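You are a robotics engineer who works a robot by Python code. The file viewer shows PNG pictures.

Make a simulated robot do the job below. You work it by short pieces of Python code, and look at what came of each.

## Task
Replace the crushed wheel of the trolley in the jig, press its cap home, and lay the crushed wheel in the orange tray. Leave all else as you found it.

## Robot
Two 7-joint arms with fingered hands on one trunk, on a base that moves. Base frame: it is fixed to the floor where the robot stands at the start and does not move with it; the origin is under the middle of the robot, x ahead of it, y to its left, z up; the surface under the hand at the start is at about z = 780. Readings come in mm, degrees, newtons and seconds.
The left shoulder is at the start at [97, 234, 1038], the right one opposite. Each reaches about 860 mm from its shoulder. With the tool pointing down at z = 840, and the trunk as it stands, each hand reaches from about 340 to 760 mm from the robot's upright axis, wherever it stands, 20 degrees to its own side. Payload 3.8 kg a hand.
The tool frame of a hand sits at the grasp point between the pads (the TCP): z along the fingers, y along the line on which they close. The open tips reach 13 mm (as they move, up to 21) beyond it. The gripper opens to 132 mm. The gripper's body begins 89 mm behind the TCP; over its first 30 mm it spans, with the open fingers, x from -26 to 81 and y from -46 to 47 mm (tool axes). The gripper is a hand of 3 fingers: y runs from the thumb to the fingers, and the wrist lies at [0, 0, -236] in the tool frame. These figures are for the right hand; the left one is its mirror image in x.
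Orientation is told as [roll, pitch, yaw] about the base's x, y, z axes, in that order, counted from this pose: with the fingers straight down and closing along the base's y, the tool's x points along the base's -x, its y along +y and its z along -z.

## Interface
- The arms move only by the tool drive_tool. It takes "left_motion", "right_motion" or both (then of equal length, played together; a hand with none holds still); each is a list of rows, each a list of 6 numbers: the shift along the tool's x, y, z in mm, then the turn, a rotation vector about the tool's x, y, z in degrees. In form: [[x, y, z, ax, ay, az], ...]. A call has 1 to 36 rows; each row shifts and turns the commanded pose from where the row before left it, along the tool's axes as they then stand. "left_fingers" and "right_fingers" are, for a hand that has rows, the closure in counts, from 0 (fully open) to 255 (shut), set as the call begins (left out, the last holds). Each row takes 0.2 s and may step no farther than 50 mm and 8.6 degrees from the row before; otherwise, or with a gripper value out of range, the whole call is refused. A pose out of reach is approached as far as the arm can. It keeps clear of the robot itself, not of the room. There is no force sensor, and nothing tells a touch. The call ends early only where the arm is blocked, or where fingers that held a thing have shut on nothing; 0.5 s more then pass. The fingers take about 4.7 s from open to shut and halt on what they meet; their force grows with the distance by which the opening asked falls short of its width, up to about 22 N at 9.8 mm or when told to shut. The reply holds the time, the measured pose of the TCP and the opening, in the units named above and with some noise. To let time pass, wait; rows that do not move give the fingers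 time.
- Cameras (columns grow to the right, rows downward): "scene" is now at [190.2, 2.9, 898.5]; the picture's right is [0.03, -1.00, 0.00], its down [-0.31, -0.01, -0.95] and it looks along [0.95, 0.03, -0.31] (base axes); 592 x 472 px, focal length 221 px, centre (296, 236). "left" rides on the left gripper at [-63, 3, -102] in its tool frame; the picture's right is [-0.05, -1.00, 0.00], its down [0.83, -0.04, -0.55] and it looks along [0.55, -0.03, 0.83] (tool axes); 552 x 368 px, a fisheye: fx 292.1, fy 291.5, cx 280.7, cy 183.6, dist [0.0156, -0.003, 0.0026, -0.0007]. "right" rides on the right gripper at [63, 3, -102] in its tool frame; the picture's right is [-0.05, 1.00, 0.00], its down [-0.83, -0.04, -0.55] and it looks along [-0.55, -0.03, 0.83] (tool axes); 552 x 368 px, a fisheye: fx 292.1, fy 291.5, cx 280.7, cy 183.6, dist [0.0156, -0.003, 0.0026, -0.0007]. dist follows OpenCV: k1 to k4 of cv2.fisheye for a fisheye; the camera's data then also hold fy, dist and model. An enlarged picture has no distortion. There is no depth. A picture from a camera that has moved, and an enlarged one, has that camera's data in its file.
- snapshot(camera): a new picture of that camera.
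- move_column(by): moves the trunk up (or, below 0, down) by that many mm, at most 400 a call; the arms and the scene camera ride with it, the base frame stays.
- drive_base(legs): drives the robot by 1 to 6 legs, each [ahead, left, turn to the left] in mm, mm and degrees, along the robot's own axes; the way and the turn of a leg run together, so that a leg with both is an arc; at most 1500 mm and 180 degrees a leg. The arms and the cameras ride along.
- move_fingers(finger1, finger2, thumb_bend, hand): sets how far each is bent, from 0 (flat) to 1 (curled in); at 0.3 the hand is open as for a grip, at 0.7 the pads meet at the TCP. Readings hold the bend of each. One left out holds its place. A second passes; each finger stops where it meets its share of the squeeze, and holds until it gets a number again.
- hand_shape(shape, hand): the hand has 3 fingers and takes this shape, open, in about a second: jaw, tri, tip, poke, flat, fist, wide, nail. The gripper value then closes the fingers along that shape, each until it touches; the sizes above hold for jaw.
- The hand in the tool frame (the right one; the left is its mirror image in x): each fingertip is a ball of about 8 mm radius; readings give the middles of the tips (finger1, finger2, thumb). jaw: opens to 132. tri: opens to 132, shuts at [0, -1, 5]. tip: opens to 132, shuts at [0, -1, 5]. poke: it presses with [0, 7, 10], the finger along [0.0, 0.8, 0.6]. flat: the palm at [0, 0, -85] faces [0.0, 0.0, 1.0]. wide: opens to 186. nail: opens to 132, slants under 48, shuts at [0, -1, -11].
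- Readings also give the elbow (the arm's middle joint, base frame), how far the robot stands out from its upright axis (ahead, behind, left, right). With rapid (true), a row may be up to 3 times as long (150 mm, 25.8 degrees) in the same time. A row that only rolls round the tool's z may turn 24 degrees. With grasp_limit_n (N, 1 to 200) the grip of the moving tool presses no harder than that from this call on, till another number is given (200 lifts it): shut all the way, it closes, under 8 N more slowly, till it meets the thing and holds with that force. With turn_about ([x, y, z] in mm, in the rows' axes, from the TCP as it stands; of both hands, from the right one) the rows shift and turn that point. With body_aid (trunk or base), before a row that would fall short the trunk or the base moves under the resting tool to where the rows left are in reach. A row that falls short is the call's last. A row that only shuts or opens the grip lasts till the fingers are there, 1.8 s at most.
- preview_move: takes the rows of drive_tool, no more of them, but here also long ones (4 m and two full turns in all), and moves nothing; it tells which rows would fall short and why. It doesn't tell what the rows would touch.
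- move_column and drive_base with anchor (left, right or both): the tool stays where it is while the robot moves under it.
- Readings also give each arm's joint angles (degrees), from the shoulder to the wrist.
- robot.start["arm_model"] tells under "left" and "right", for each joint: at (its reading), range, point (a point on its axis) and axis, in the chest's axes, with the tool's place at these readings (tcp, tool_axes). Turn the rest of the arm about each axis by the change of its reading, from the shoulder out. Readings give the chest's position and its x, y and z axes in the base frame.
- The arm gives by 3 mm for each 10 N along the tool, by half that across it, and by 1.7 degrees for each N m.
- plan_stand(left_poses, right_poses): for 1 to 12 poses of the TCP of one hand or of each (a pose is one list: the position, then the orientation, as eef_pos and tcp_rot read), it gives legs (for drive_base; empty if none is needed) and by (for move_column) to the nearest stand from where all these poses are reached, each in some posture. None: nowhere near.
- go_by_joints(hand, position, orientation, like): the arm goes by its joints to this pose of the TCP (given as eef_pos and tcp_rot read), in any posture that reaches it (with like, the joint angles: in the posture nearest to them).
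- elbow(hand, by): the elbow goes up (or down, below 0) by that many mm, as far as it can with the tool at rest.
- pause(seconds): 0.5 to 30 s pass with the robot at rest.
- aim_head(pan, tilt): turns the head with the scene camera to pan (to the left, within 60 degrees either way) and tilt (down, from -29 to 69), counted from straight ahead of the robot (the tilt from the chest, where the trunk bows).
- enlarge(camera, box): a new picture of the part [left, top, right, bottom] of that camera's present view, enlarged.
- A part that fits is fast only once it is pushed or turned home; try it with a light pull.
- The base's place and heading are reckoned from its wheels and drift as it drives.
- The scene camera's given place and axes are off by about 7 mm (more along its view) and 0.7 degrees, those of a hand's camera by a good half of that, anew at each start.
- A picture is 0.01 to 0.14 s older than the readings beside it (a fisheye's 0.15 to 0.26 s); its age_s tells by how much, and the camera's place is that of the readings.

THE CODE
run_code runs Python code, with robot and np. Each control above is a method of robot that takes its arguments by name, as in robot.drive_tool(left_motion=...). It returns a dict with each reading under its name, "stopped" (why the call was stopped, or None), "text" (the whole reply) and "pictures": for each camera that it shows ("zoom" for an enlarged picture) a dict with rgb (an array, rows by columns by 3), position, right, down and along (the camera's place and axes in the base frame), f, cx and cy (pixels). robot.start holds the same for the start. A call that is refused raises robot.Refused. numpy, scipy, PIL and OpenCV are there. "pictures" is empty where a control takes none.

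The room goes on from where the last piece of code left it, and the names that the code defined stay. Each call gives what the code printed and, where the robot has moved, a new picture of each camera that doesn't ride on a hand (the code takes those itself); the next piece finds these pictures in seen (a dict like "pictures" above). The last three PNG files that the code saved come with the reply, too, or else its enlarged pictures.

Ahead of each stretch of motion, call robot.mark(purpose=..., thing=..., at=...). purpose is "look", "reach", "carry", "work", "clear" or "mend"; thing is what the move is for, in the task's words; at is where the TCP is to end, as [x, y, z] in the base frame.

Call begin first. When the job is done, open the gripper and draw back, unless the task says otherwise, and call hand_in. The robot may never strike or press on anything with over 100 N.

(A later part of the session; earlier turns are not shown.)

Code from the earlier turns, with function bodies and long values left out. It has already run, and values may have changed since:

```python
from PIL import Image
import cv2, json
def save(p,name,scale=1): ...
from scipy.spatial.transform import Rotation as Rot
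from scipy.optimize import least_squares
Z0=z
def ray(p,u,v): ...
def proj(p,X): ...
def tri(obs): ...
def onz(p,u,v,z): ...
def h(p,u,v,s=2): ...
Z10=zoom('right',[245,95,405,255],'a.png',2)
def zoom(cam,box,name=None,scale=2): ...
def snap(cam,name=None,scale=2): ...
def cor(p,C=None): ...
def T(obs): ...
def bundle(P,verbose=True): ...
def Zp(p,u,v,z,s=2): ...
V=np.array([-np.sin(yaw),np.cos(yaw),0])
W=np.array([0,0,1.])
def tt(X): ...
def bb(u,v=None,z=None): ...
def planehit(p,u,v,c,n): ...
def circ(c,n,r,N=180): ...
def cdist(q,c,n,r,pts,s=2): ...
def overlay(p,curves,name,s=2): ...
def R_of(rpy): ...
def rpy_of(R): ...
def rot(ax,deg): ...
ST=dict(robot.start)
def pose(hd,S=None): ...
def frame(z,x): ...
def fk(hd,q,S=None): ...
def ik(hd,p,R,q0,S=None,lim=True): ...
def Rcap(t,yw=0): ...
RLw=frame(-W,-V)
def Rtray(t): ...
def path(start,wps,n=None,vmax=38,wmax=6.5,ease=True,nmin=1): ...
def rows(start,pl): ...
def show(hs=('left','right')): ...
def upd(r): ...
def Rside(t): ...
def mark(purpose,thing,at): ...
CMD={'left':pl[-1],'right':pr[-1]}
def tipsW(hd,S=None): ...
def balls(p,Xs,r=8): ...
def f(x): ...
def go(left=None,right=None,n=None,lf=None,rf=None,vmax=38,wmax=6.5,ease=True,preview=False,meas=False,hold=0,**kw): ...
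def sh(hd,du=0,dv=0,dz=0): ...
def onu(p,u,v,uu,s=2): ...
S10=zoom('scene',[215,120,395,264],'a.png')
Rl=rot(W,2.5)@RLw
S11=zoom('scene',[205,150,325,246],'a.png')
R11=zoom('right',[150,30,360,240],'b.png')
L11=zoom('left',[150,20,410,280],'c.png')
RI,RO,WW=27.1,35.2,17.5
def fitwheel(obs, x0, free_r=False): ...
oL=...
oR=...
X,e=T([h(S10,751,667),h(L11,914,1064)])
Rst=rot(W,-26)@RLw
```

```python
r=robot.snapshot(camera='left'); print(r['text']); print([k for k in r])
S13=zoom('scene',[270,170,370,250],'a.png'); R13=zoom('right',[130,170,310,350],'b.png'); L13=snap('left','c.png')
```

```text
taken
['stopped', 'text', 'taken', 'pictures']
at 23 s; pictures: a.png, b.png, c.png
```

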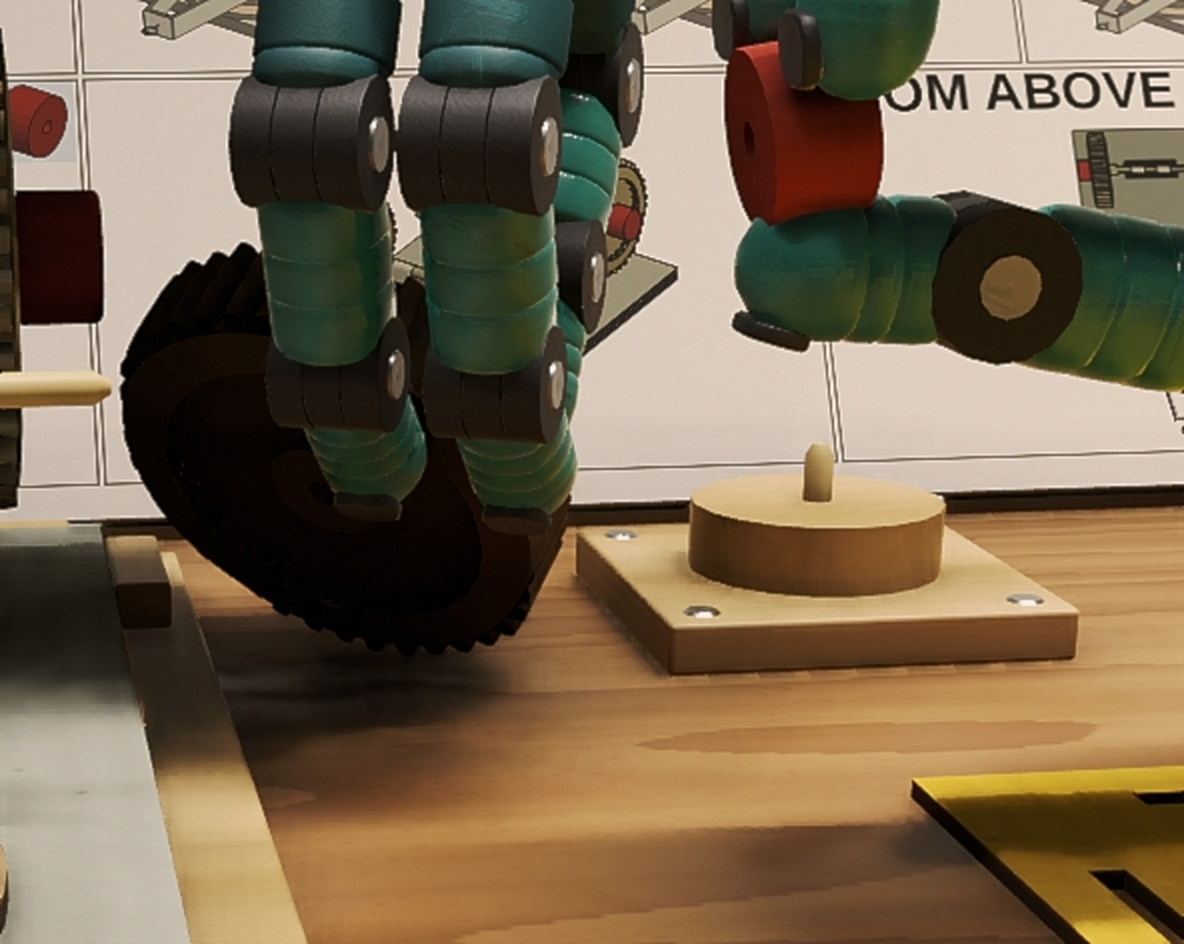

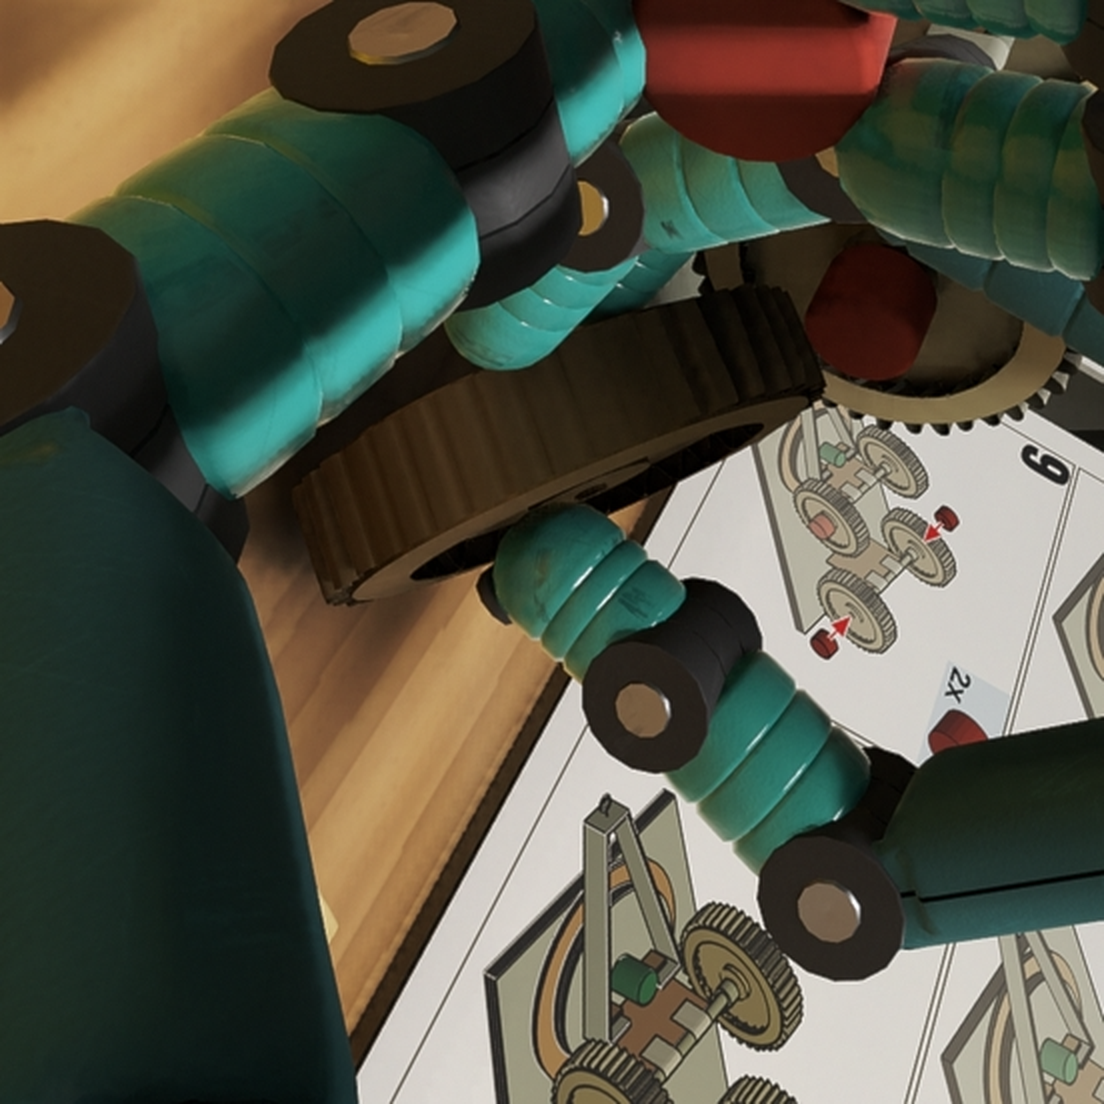

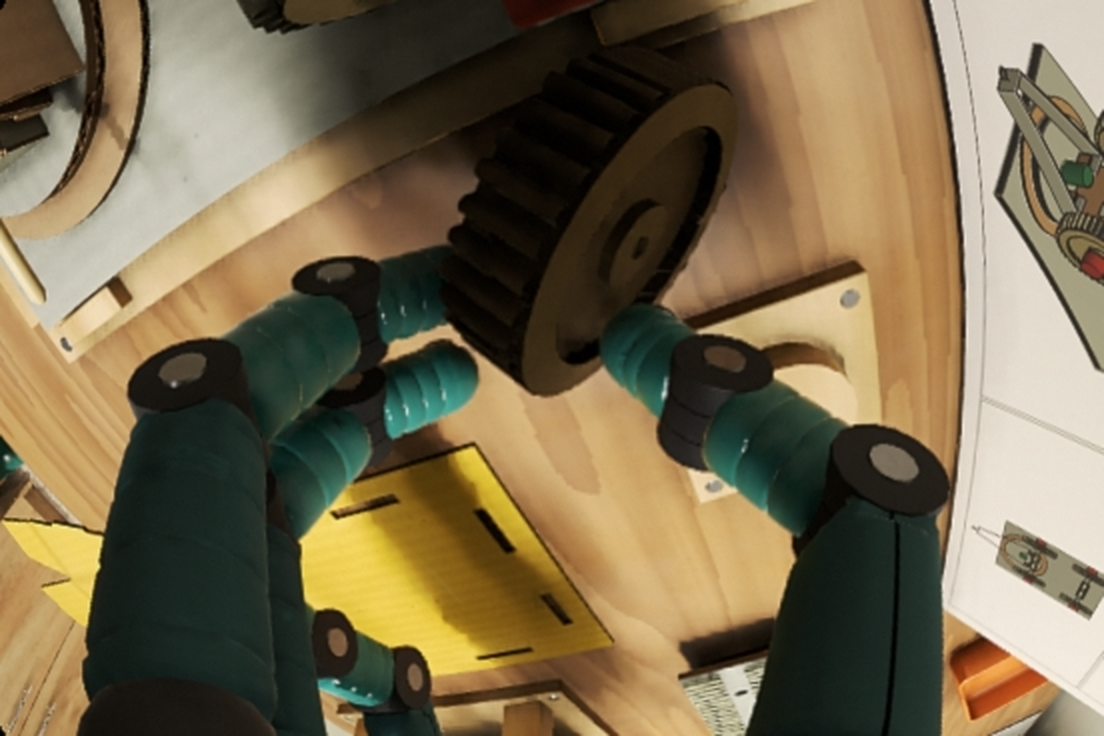

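```python
def bright(p,name,g=0.5,s=2):
    im=(255*(p['rgb']/255.)**g).astype(np.uint8); Image.fromarray(cv2.resize(im,None,fx=s,fy=s,interpolation=cv2.INTER_CUBIC)).save(name)
L14=zoom('left',[190,10,390,210]); bright(L14,'a.png'); bright(S13,'b.png',0.42)
```

```text
at 23 s; pictures: a.png, b.png
```

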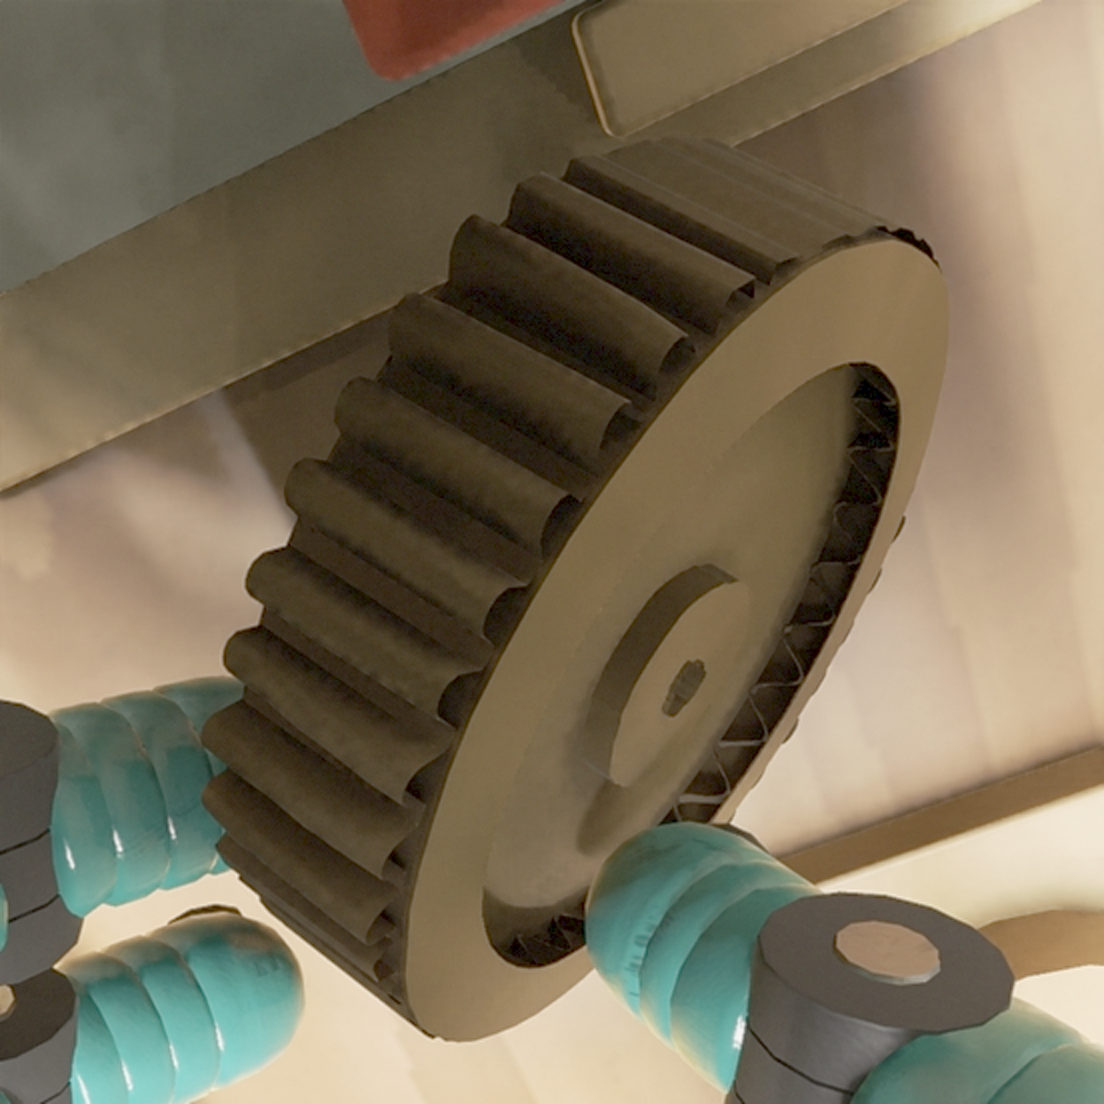

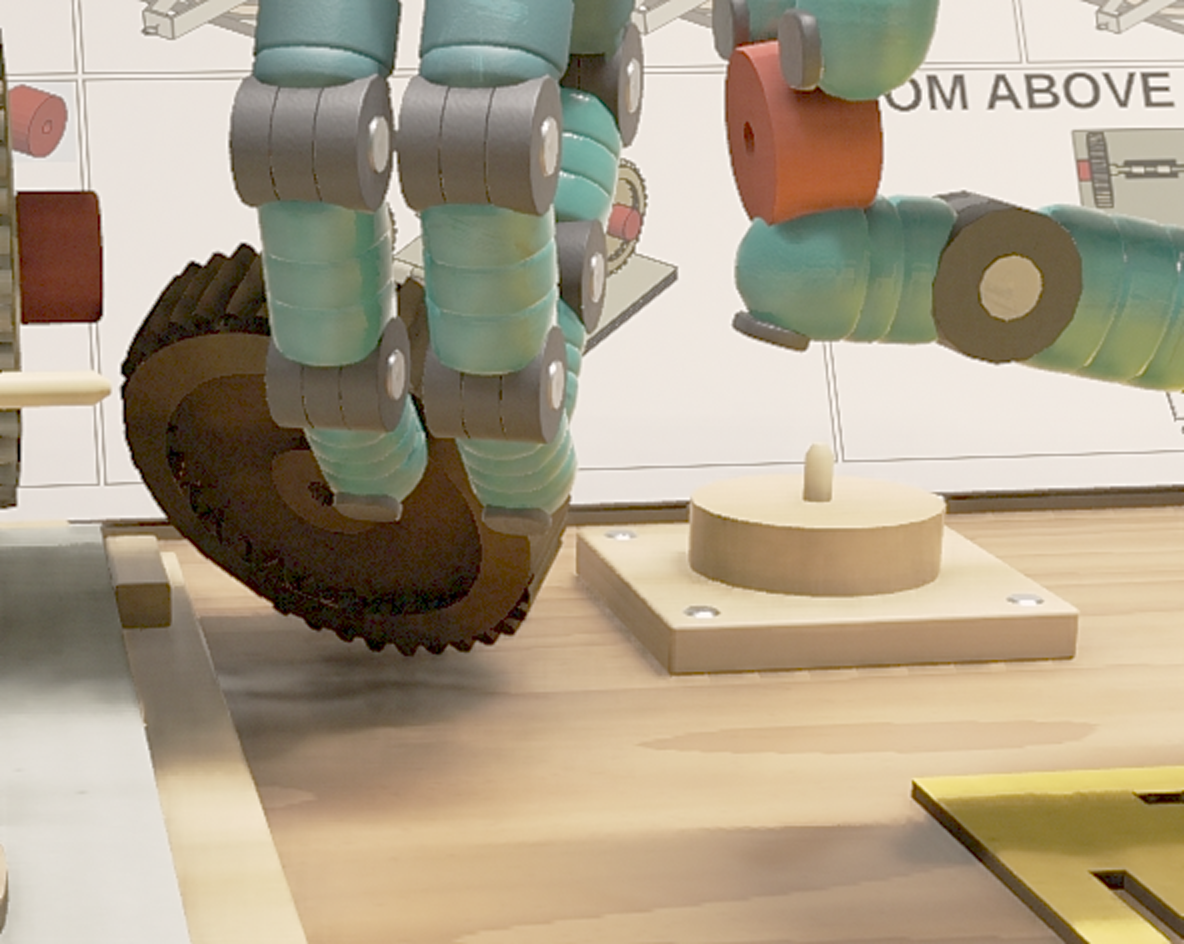

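```python
def fitw(obs,c0,n0):
    n0=bb(n0)/np.linalg.norm(n0); a=np.cross(n0,[0.3,0.2,1]);a/=np.linalg.norm(a);b=np.cross(n0,a)
    def un(x): n=n0+x[3]*a+x[4]*b; return bb(x[:3]),n/np.linalg.norm(n)
    def f(x):
        c,n=un(x)
        return np.concatenate([np.array(cdist(cor(p),c+n*off,n,r,pts)) if r>0 else (proj(cor(p),c+n*off)[0]*2-np.array(pts[0])) for p,off,r,pts in obs])
    s=least_squares(f,list(c0)+[0,0]); c,n=un(s.x); print('centre',tt(c),'n',tt(n).round(3).tolist(),'res',np.abs(s.fun).max().round(1)); return c,n
oL=[(L14,WW/2,RI,[(858,362),(900,420),(860,560),(770,735),(530,968),(482,910)]),(L14,WW/2,RO,[(880,238),(949,310),(740,325),(590,505),(455,755),(408,970),(470,1041)]),(L14,6.5,0,[(684,687)])]
oS=[(S13,-WW/2,RI,[(167,440),(230,375),(481,560),(410,615),(260,560)]),(S13,-WW/2,RO,[(125,410),(210,333),(530,570),(430,647),(230,570)]),(S13,-6.5,0,[(320,492)])]
fitw(oL,[600,-95,820],[0.8,-0.4,0.4]); c,n=fitw(oL+oS,[600,-95,820],[0.8,-0.4,0.4])
for X in tipsW('left'): d=X-c; print(tt(X),'ax',(d@n).round(1),'rad',np.linalg.norm(d-n*(d@n)).round(1))
e=circ(c-n*WW/2,n,38.7); print('lowest',tt(e[e[:,2].argmin()]),'highest',tt(e[e[:,2].argmax()]))
```

```text
centre [609.62 -92.94 817.48] n [0.586, -0.555, 0.59] res 7.8
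centre [609.76 -91.42 818.23] n [0.583, -0.58, 0.569] res 32.5
[579.46 -86.19 824.91] ax -16.9 rad 26.5
[ 568.03 -107.44  826.12] ax -10.5 rad 44.1
[ 610.42 -114.69  827.14] ax 19.0 rad 16.2
lowest [ 620.26 -101.89  781.43] highest [589.05 -70.8  845.07]
at 23 s; pictures: none, as the robot has not moved
```

```python
CMD['left']=pose('left')
mark('mend','crushed wheel',pose('left')[0])
upd(robot.move_fingers(finger1=0.69,finger2=0.57,thumb_bend=0.685,hand='left')); show(['left'])
S15=zoom('scene',[270,170,370,250]); R15=zoom('right',[130,170,310,350],'b.png'); L15=zoom('left',[180,30,390,240]); bright(S15,'a.png',.6); bright(L15,'c.png',.6)
```

```text
t 24.4 stopped None chest [50.0, 0.8, 1030.2] base [1.2, -2.0, 0.2]
left T [ 591.34 -105.3   829.1 ] rpy [-0.2, -0.2, 73.6] w 16.3 bend [0.63, 0.56, 0.7] 
  tips [[-12.7, 17.6, 8.3], [12.2, 31.4, 5.7], [0.1, -11.9, 6.0]] 
  tipsT [[581.1, -86.2, 820.8], [557.8, -102.6, 823.2], [602.0, -110.6, 823.1]] 
  q [125.5, 32.5, -84.1, 64.4, -80.3, 86.6, 42.3] elbowT [ 449.79  160.7  1078.2 ]
at 24 s; pictures: scene, b.png, a.png, c.png
```

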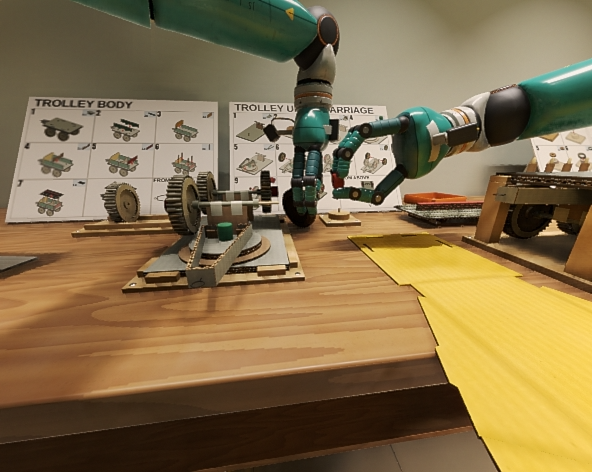

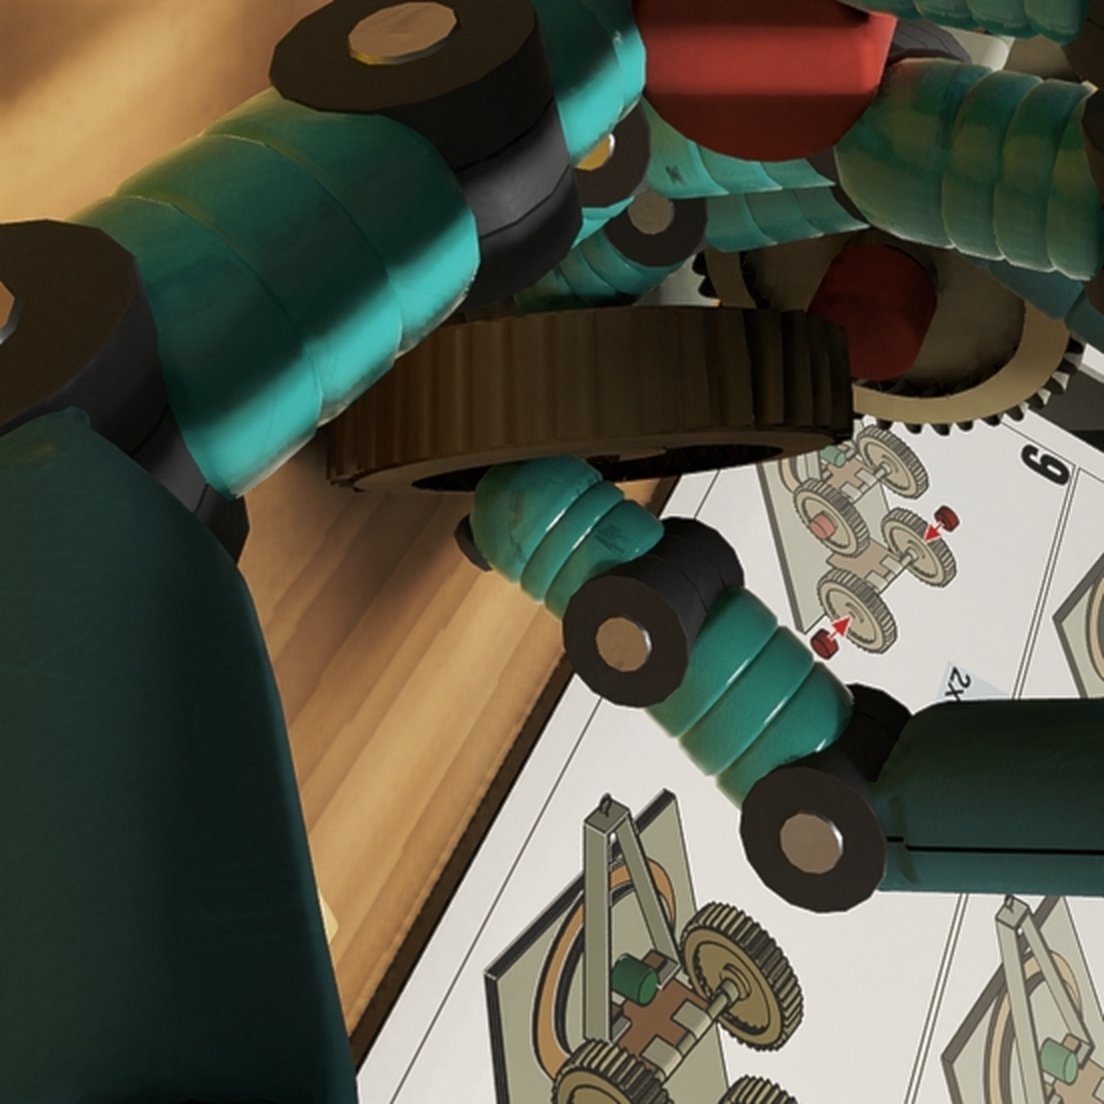

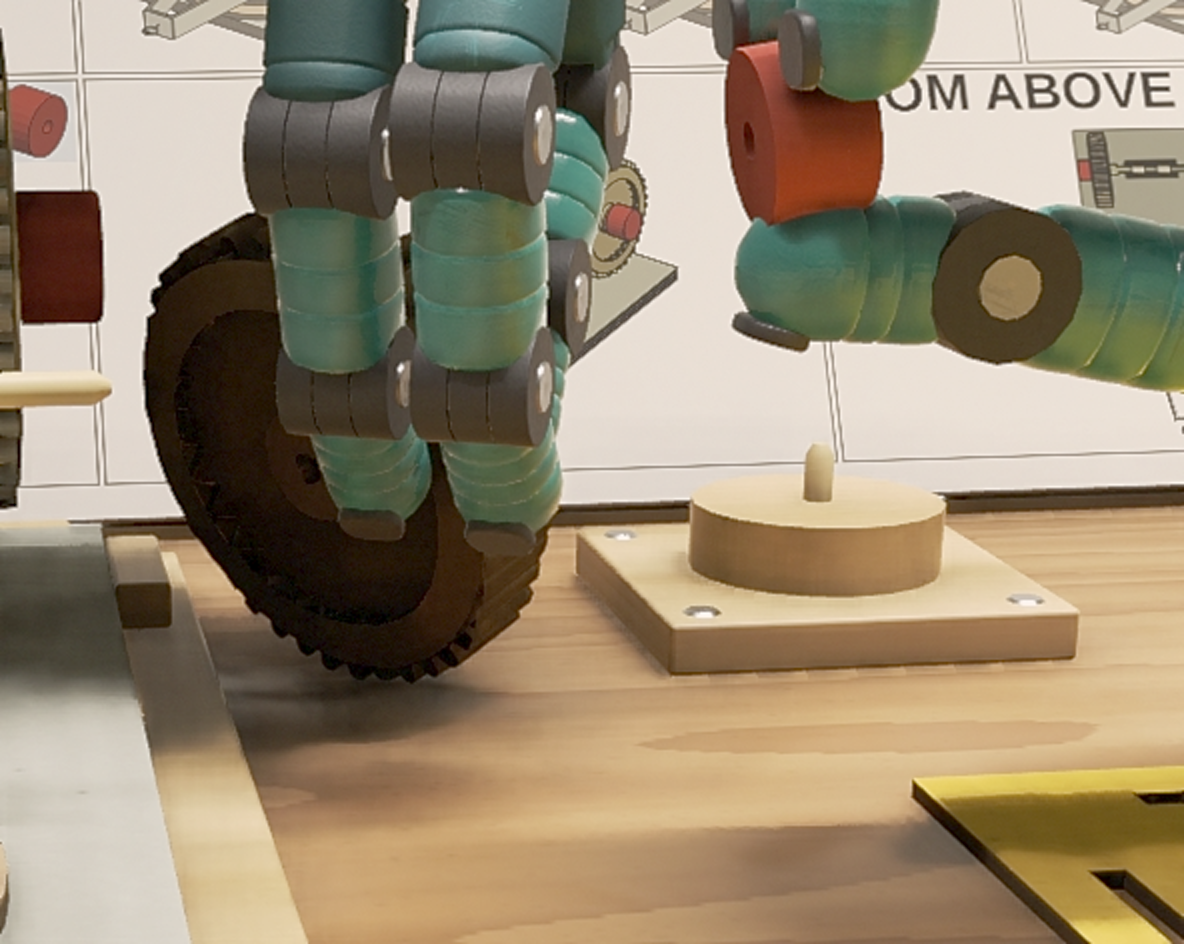

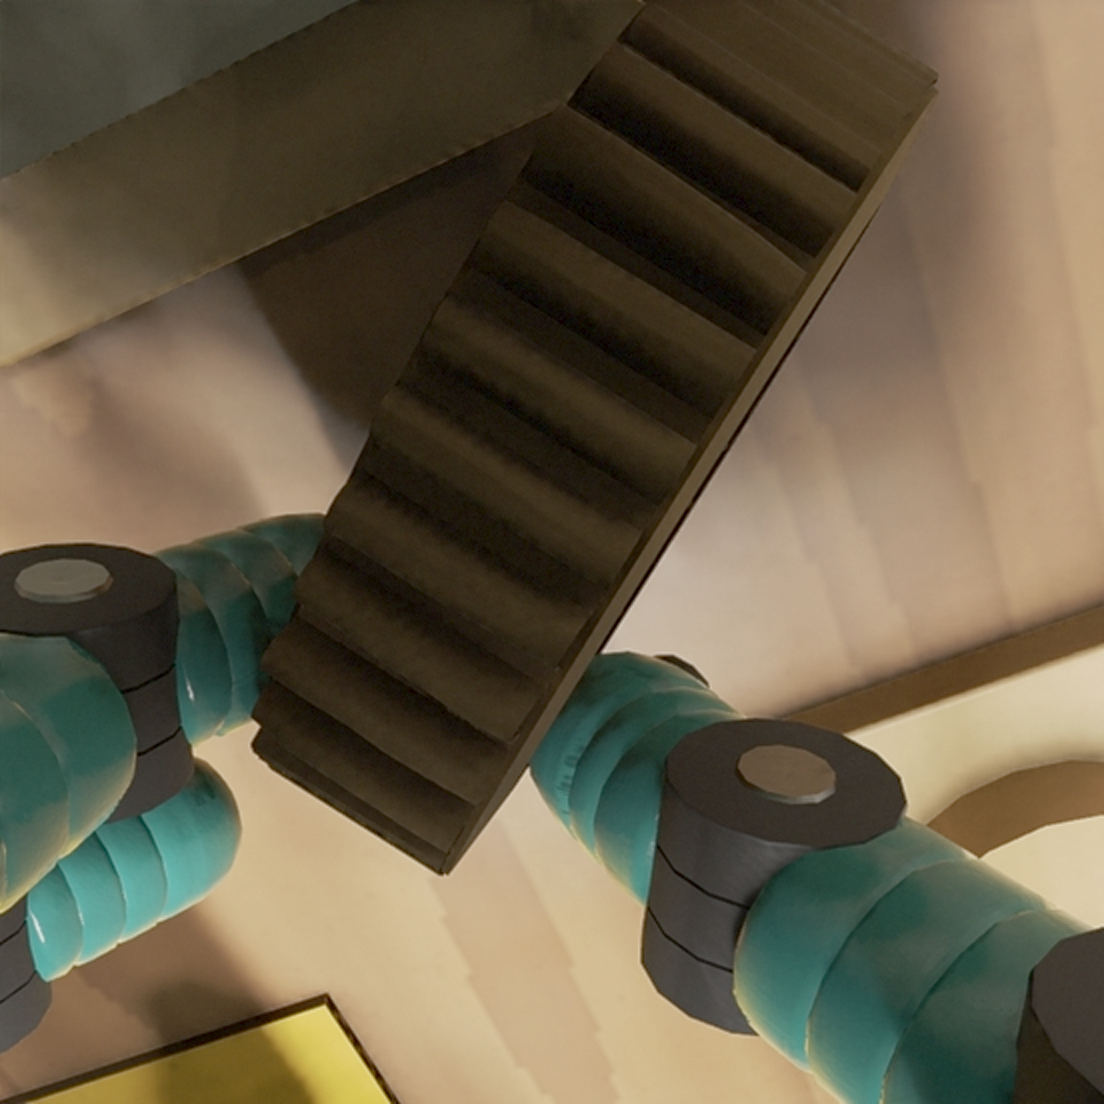

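```python
oS=[(S15,-WW/2,RI,[(176,390),(250,311),(436,550),(370,624),(225,540)]),(S15,-WW/2,RO,[(146,370),(240,259),(482,570),(390,668),(215,560)]),(S15,-6.5,0,[(307,467)])]
oR=[(R15,WW/2,RI,[(412,482),(785,445),(680,471)]),(R15,WW/2,RO,[(352,485),(850,435),(600,437)])]
oL=[(L15,WW/2,RO,[(935,88),(447,873),(700,445)])]
c,n=fitw(oL+oS+oR,[605,-88,820],[0.65,-0.7,0.3])
for X in tipsW('left'): d=X-c; print(tt(X),'ax',(d@n).round(1),'rad',np.linalg.norm(d-n*(d@n)).round(1))
e=circ(c-n*WW/2,n,38.7); print('lowest',tt(e[e[:,2].argmin()]))
def place(hd,c,n,c2,n2):
    p,R=pose(hd); nh=n*[1,1,0]; nh/=np.linalg.norm(nh)
    A=Rot.align_vectors([nh],[n])[0].as_matrix(); ang=np.degrees(np.arctan2(np.cross(nh,n2)[2],nh@n2)); D=rot(W,ang)@A
    return c2+D@(p-c),D@R
def hdg(a): return bb(np.cos(np.radians(a)),np.sin(np.radians(a)),0)
tg=place('left',c,n,bb(598,-104,828),hdg(-112)); print(tt(tg[0]),rpy_of(tg[1]))
q,e,pts=ik('left',*tg,np.array(ST['left_joint angles'])); print(q,e,tt(pts[5]),tt(pts[3]))
for nm,a in dict(f2=(22,65,-45),f2t=(12,31,6),th=(0,-62,-45),cam=(-88,0,-130),cam2=(42,0,-100),body=(0,-47,-110)).items(): print(nm,tt(tg[0]+tg[1]@np.array(a)))
go(left=[sh('left',0,-4,8),tg],preview=True)
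```

```text
centre [607.47 -86.25 820.54] n [0.603, -0.735, 0.31] res 9.6
[581.06 -86.19 820.78] ax -15.9 rad 21.1
[ 557.79 -102.6   823.25] ax -17.1 rad 49.5
[ 602.04 -110.56  823.14] ax 15.4 rad 19.7
lowest [609.79 -89.08 781.04]
[ 572.64 -101.23  834.74] [16.27 -7.67 11.11]
[127.76  23.52 -84.88  62.04 -90.24  99.77 -12.98] 0.0012012627790191613 [ 544.33 -168.31 1059.58] [ 438.13  110.73 1076.53]
f2 [541.17 -52.35 892.66]
f2t [559.43 -70.17 836.04]
th [ 571.35 -173.42  860.34]
cam [ 644.26 -135.52  970.16]
cam2 [ 519.07 -130.85  924.28]
body [ 562.58 -177.49  926.35]
14 every row is in reach
left fingertips at the last pose, as now bent (base frame): [[589.0, 16.0, 833.0], [562.0, 23.0, 837.0], [583.0, -14.0, 827.0]]
at 24 s; pictures: scene
```

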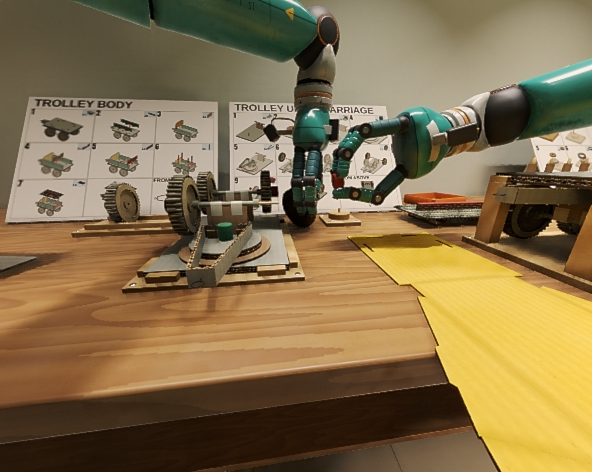

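```python
p,R=pose('left'); D=rot(W,-53)
tg=(bb(611,-103,828.5)+D@(p-c),D@R); print(tt(tg[0]))
mark('mend','crushed wheel',tg[0]-[0,0,8])
go(left=[sh('left',0,-3,6),tg],n=11)
S16=zoom('scene',[270,170,370,250]); R16=zoom('right',[130,170,310,350]); L16=zoom('left',[170,30,390,250]); bright(S16,'a.png',.6); bright(R16,'b.png',.6); bright(L16,'c.png',.6)
```

```text
[ 586.08 -101.58  837.06]
left err [-0.35  3.4   0.84] [-0.08 -0.12  0.1 ]
t 26.9 stopped None chest [50.0, 0.8, 1030.2] base [1.2, -2.0, 0.2]
left T [585.73 -98.18 837.9 ] rpy [-0.3, -0.3, 20.7] w 16.3 bend [0.63, 0.56, 0.69] 
  tips [[-12.7, 17.6, 8.3], [12.2, 31.4, 5.7], [0.0, -11.0, 4.9]] 
  tipsT [[594.8, -78.5, 829.6], [567.6, -69.8, 832.0], [587.9, -109.0, 833.1]] 
  q [124.6, 34.1, -81.0, 67.3, -82.0, 88.4, -9.2] elbowT [ 452.08  170.86 1076.6 ]
at 27 s; pictures: scene, a.png, b.png, c.png
```

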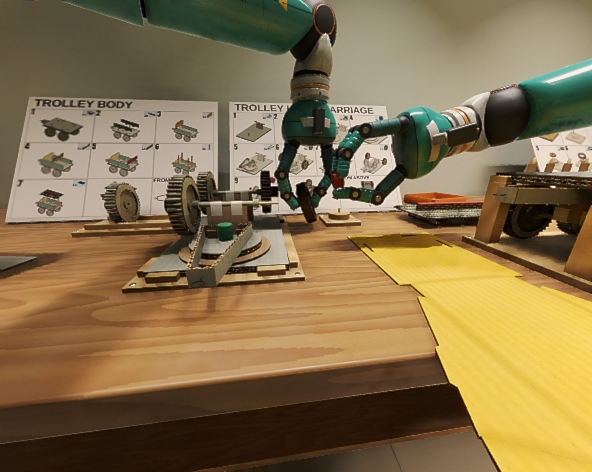

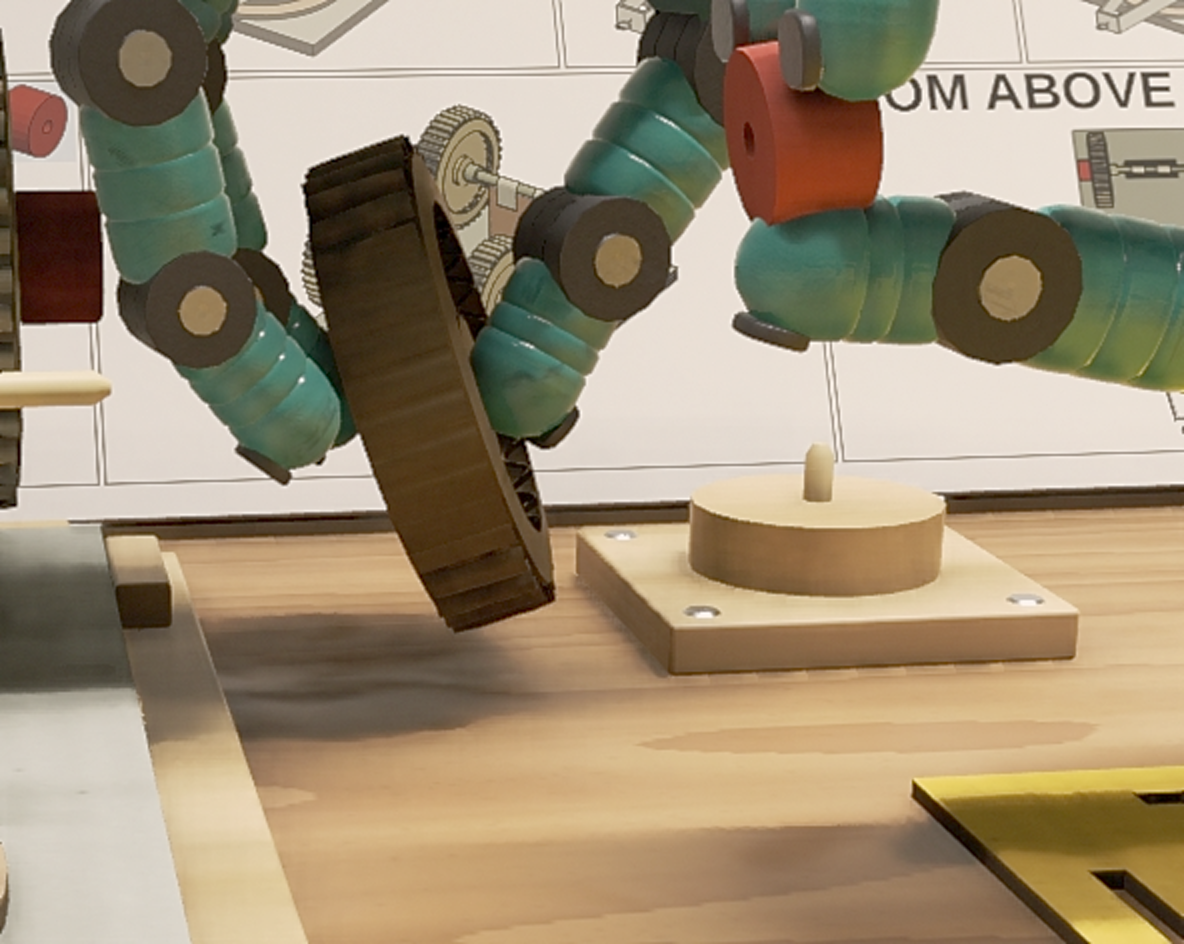

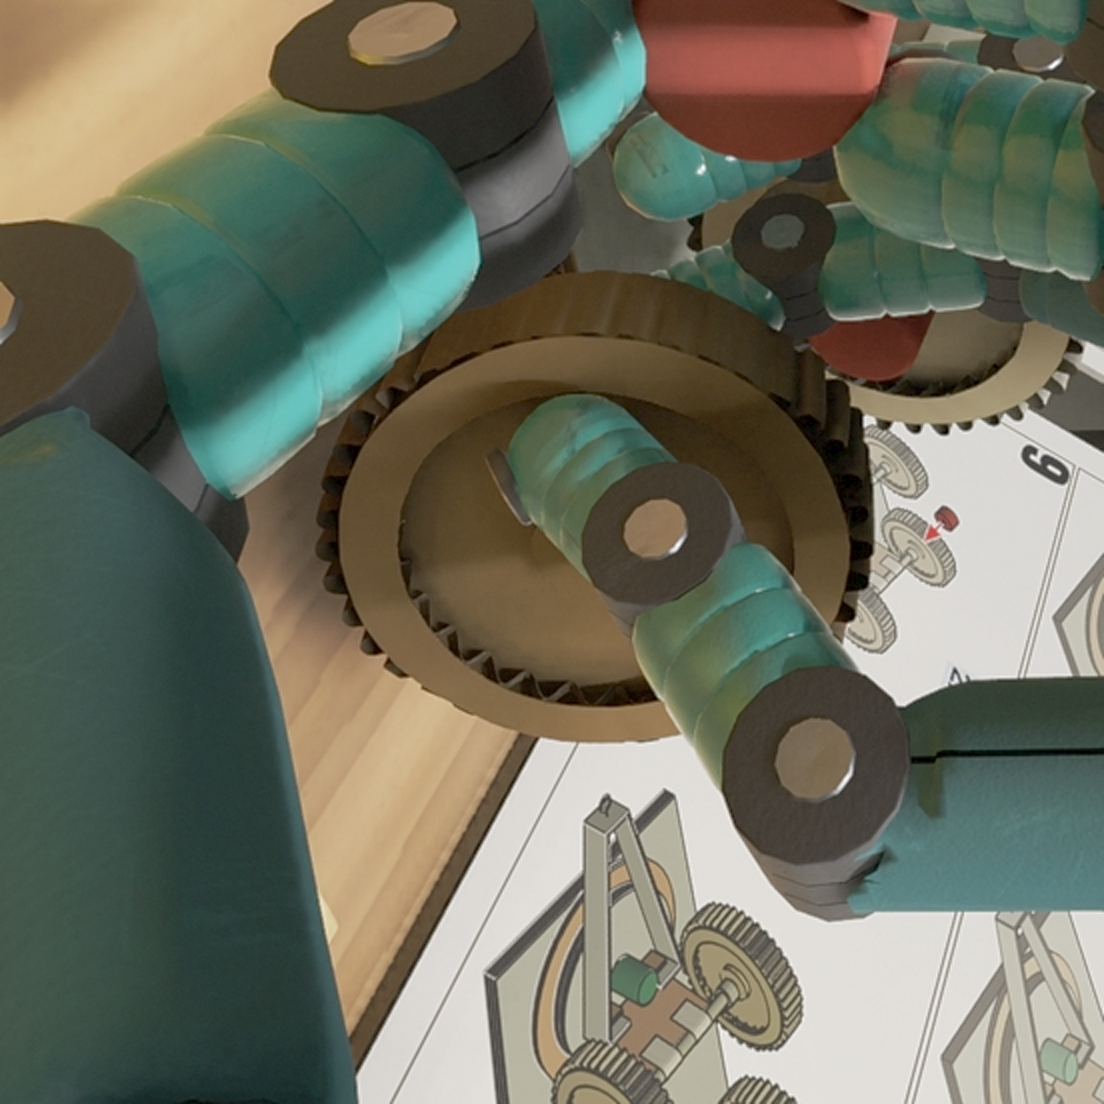

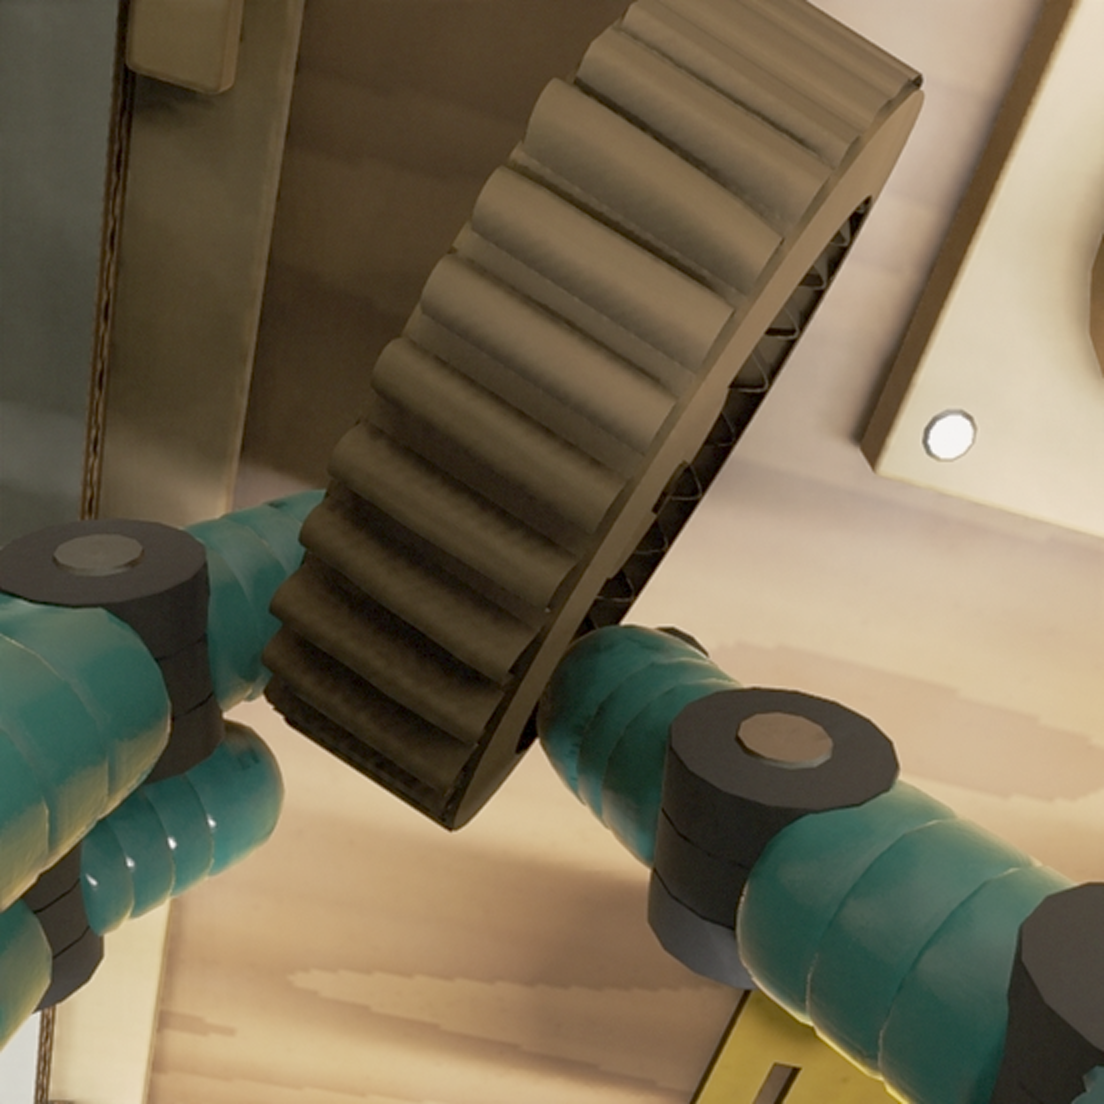

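```python
oR=[(R16,WW/2,RI,[(398,540),(560,380),(793,540),(590,707),(450,660),(720,415),(440,440)]),(R16,WW/2,RO,[(338,535),(580,336),(850,555),(600,741),(400,665),(770,392),(400,405)])]
oS=[(S16,WW/2,RI,[(437,201),(535,531),(487,320)]),(S16,WW/2,RO,[(552,570),(414,152),(450,340)])]
oL=[(L16,WW/2,RO,[(922,92),(458,828),(668,425)]),(L16,WW/2,RI,[(871,197),(517,753)])]
c,n=fitw(oL+oS+oR,[611,-100,828],[-0.22,-0.9,0.33])
tg=place('left',c,n,bb(616,-102,822.5),hdg(-100)); print(tt(tg[0]),rpy_of(tg[1]))
q,e,pts=ik('left',*tg,np.array(ST['left_joint angles'])); print(q,e,tt(pts[5]),tt(pts[3]))
for nm,a in dict(f2=(22,65,-45),f1=(-22,55,-45),th=(0,-62,-45),cam=(-88,0,-130),cam2=(42,0,-100),cam2b=(42,0,-135),body=(0,-47,-110)).items(): print(nm,tt(tg[0]+tg[1]@np.array(a)))
off=CMD['left'][0]-pose('left')[0]
go(left=[(tg[0]+off*[.5,.5,1],tg[1])],n=7)
S17=zoom('scene',[270,170,370,250]); R17=zoom('right',[130,170,310,350]); L17=zoom('left',[170,30,390,250]); bright(S17,'a.png',.6); bright(R17,'b.png',.6); bright(L17,'c.png',.6)
```

```text
centre [ 611.74 -101.74  828.44] n [-0.208, -0.915, 0.345] res 12.8
[ 589.3  -102.8   830.58] [18.24 -8.39 22.11]
[126.49  16.84 -82.8   46.71 -93.08 103.96 -11.  ] 0.0032667418752162724 [ 573.62 -182.2  1052.63] [ 426.5    78.04 1060.53]
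f2 [548.61 -63.14 889.79]
f1 [593.61 -62.73 893.11]
th [ 602.04 -174.73  853.66]
cam [ 665.61 -127.31  965.57]
cam2 [ 542.15 -145.53  918.42]
cam2b [ 539.83 -157.29  951.3 ]
body [ 593.93 -182.82  919.38]
left err [-1.01  1.41  0.36] [ 0.08 -0.1   0.3 ]
t 28.6 stopped None chest [50.0, 0.7, 1030.2] base [1.2, -2.0, 0.2]
left T [ 588.46 -103.1   830.1 ] rpy [18.3, -8.5, 22.4] w 16.3 bend [0.63, 0.56, 0.69] 
  tips [[-12.7, 17.6, 8.3], [12.2, 31.4, 5.7], [0.1, -10.4, 3.5]] 
  tipsT [[596.7, -81.4, 829.6], [569.0, -75.2, 832.7], [591.3, -111.4, 823.6]] 
  q [129.1, 17.3, -89.8, 47.6, -86.5, 100.6, -10.2] elbowT [ 423.03   76.23 1074.2 ]
at 29 s; pictures: scene, a.png, b.png, c.png
```

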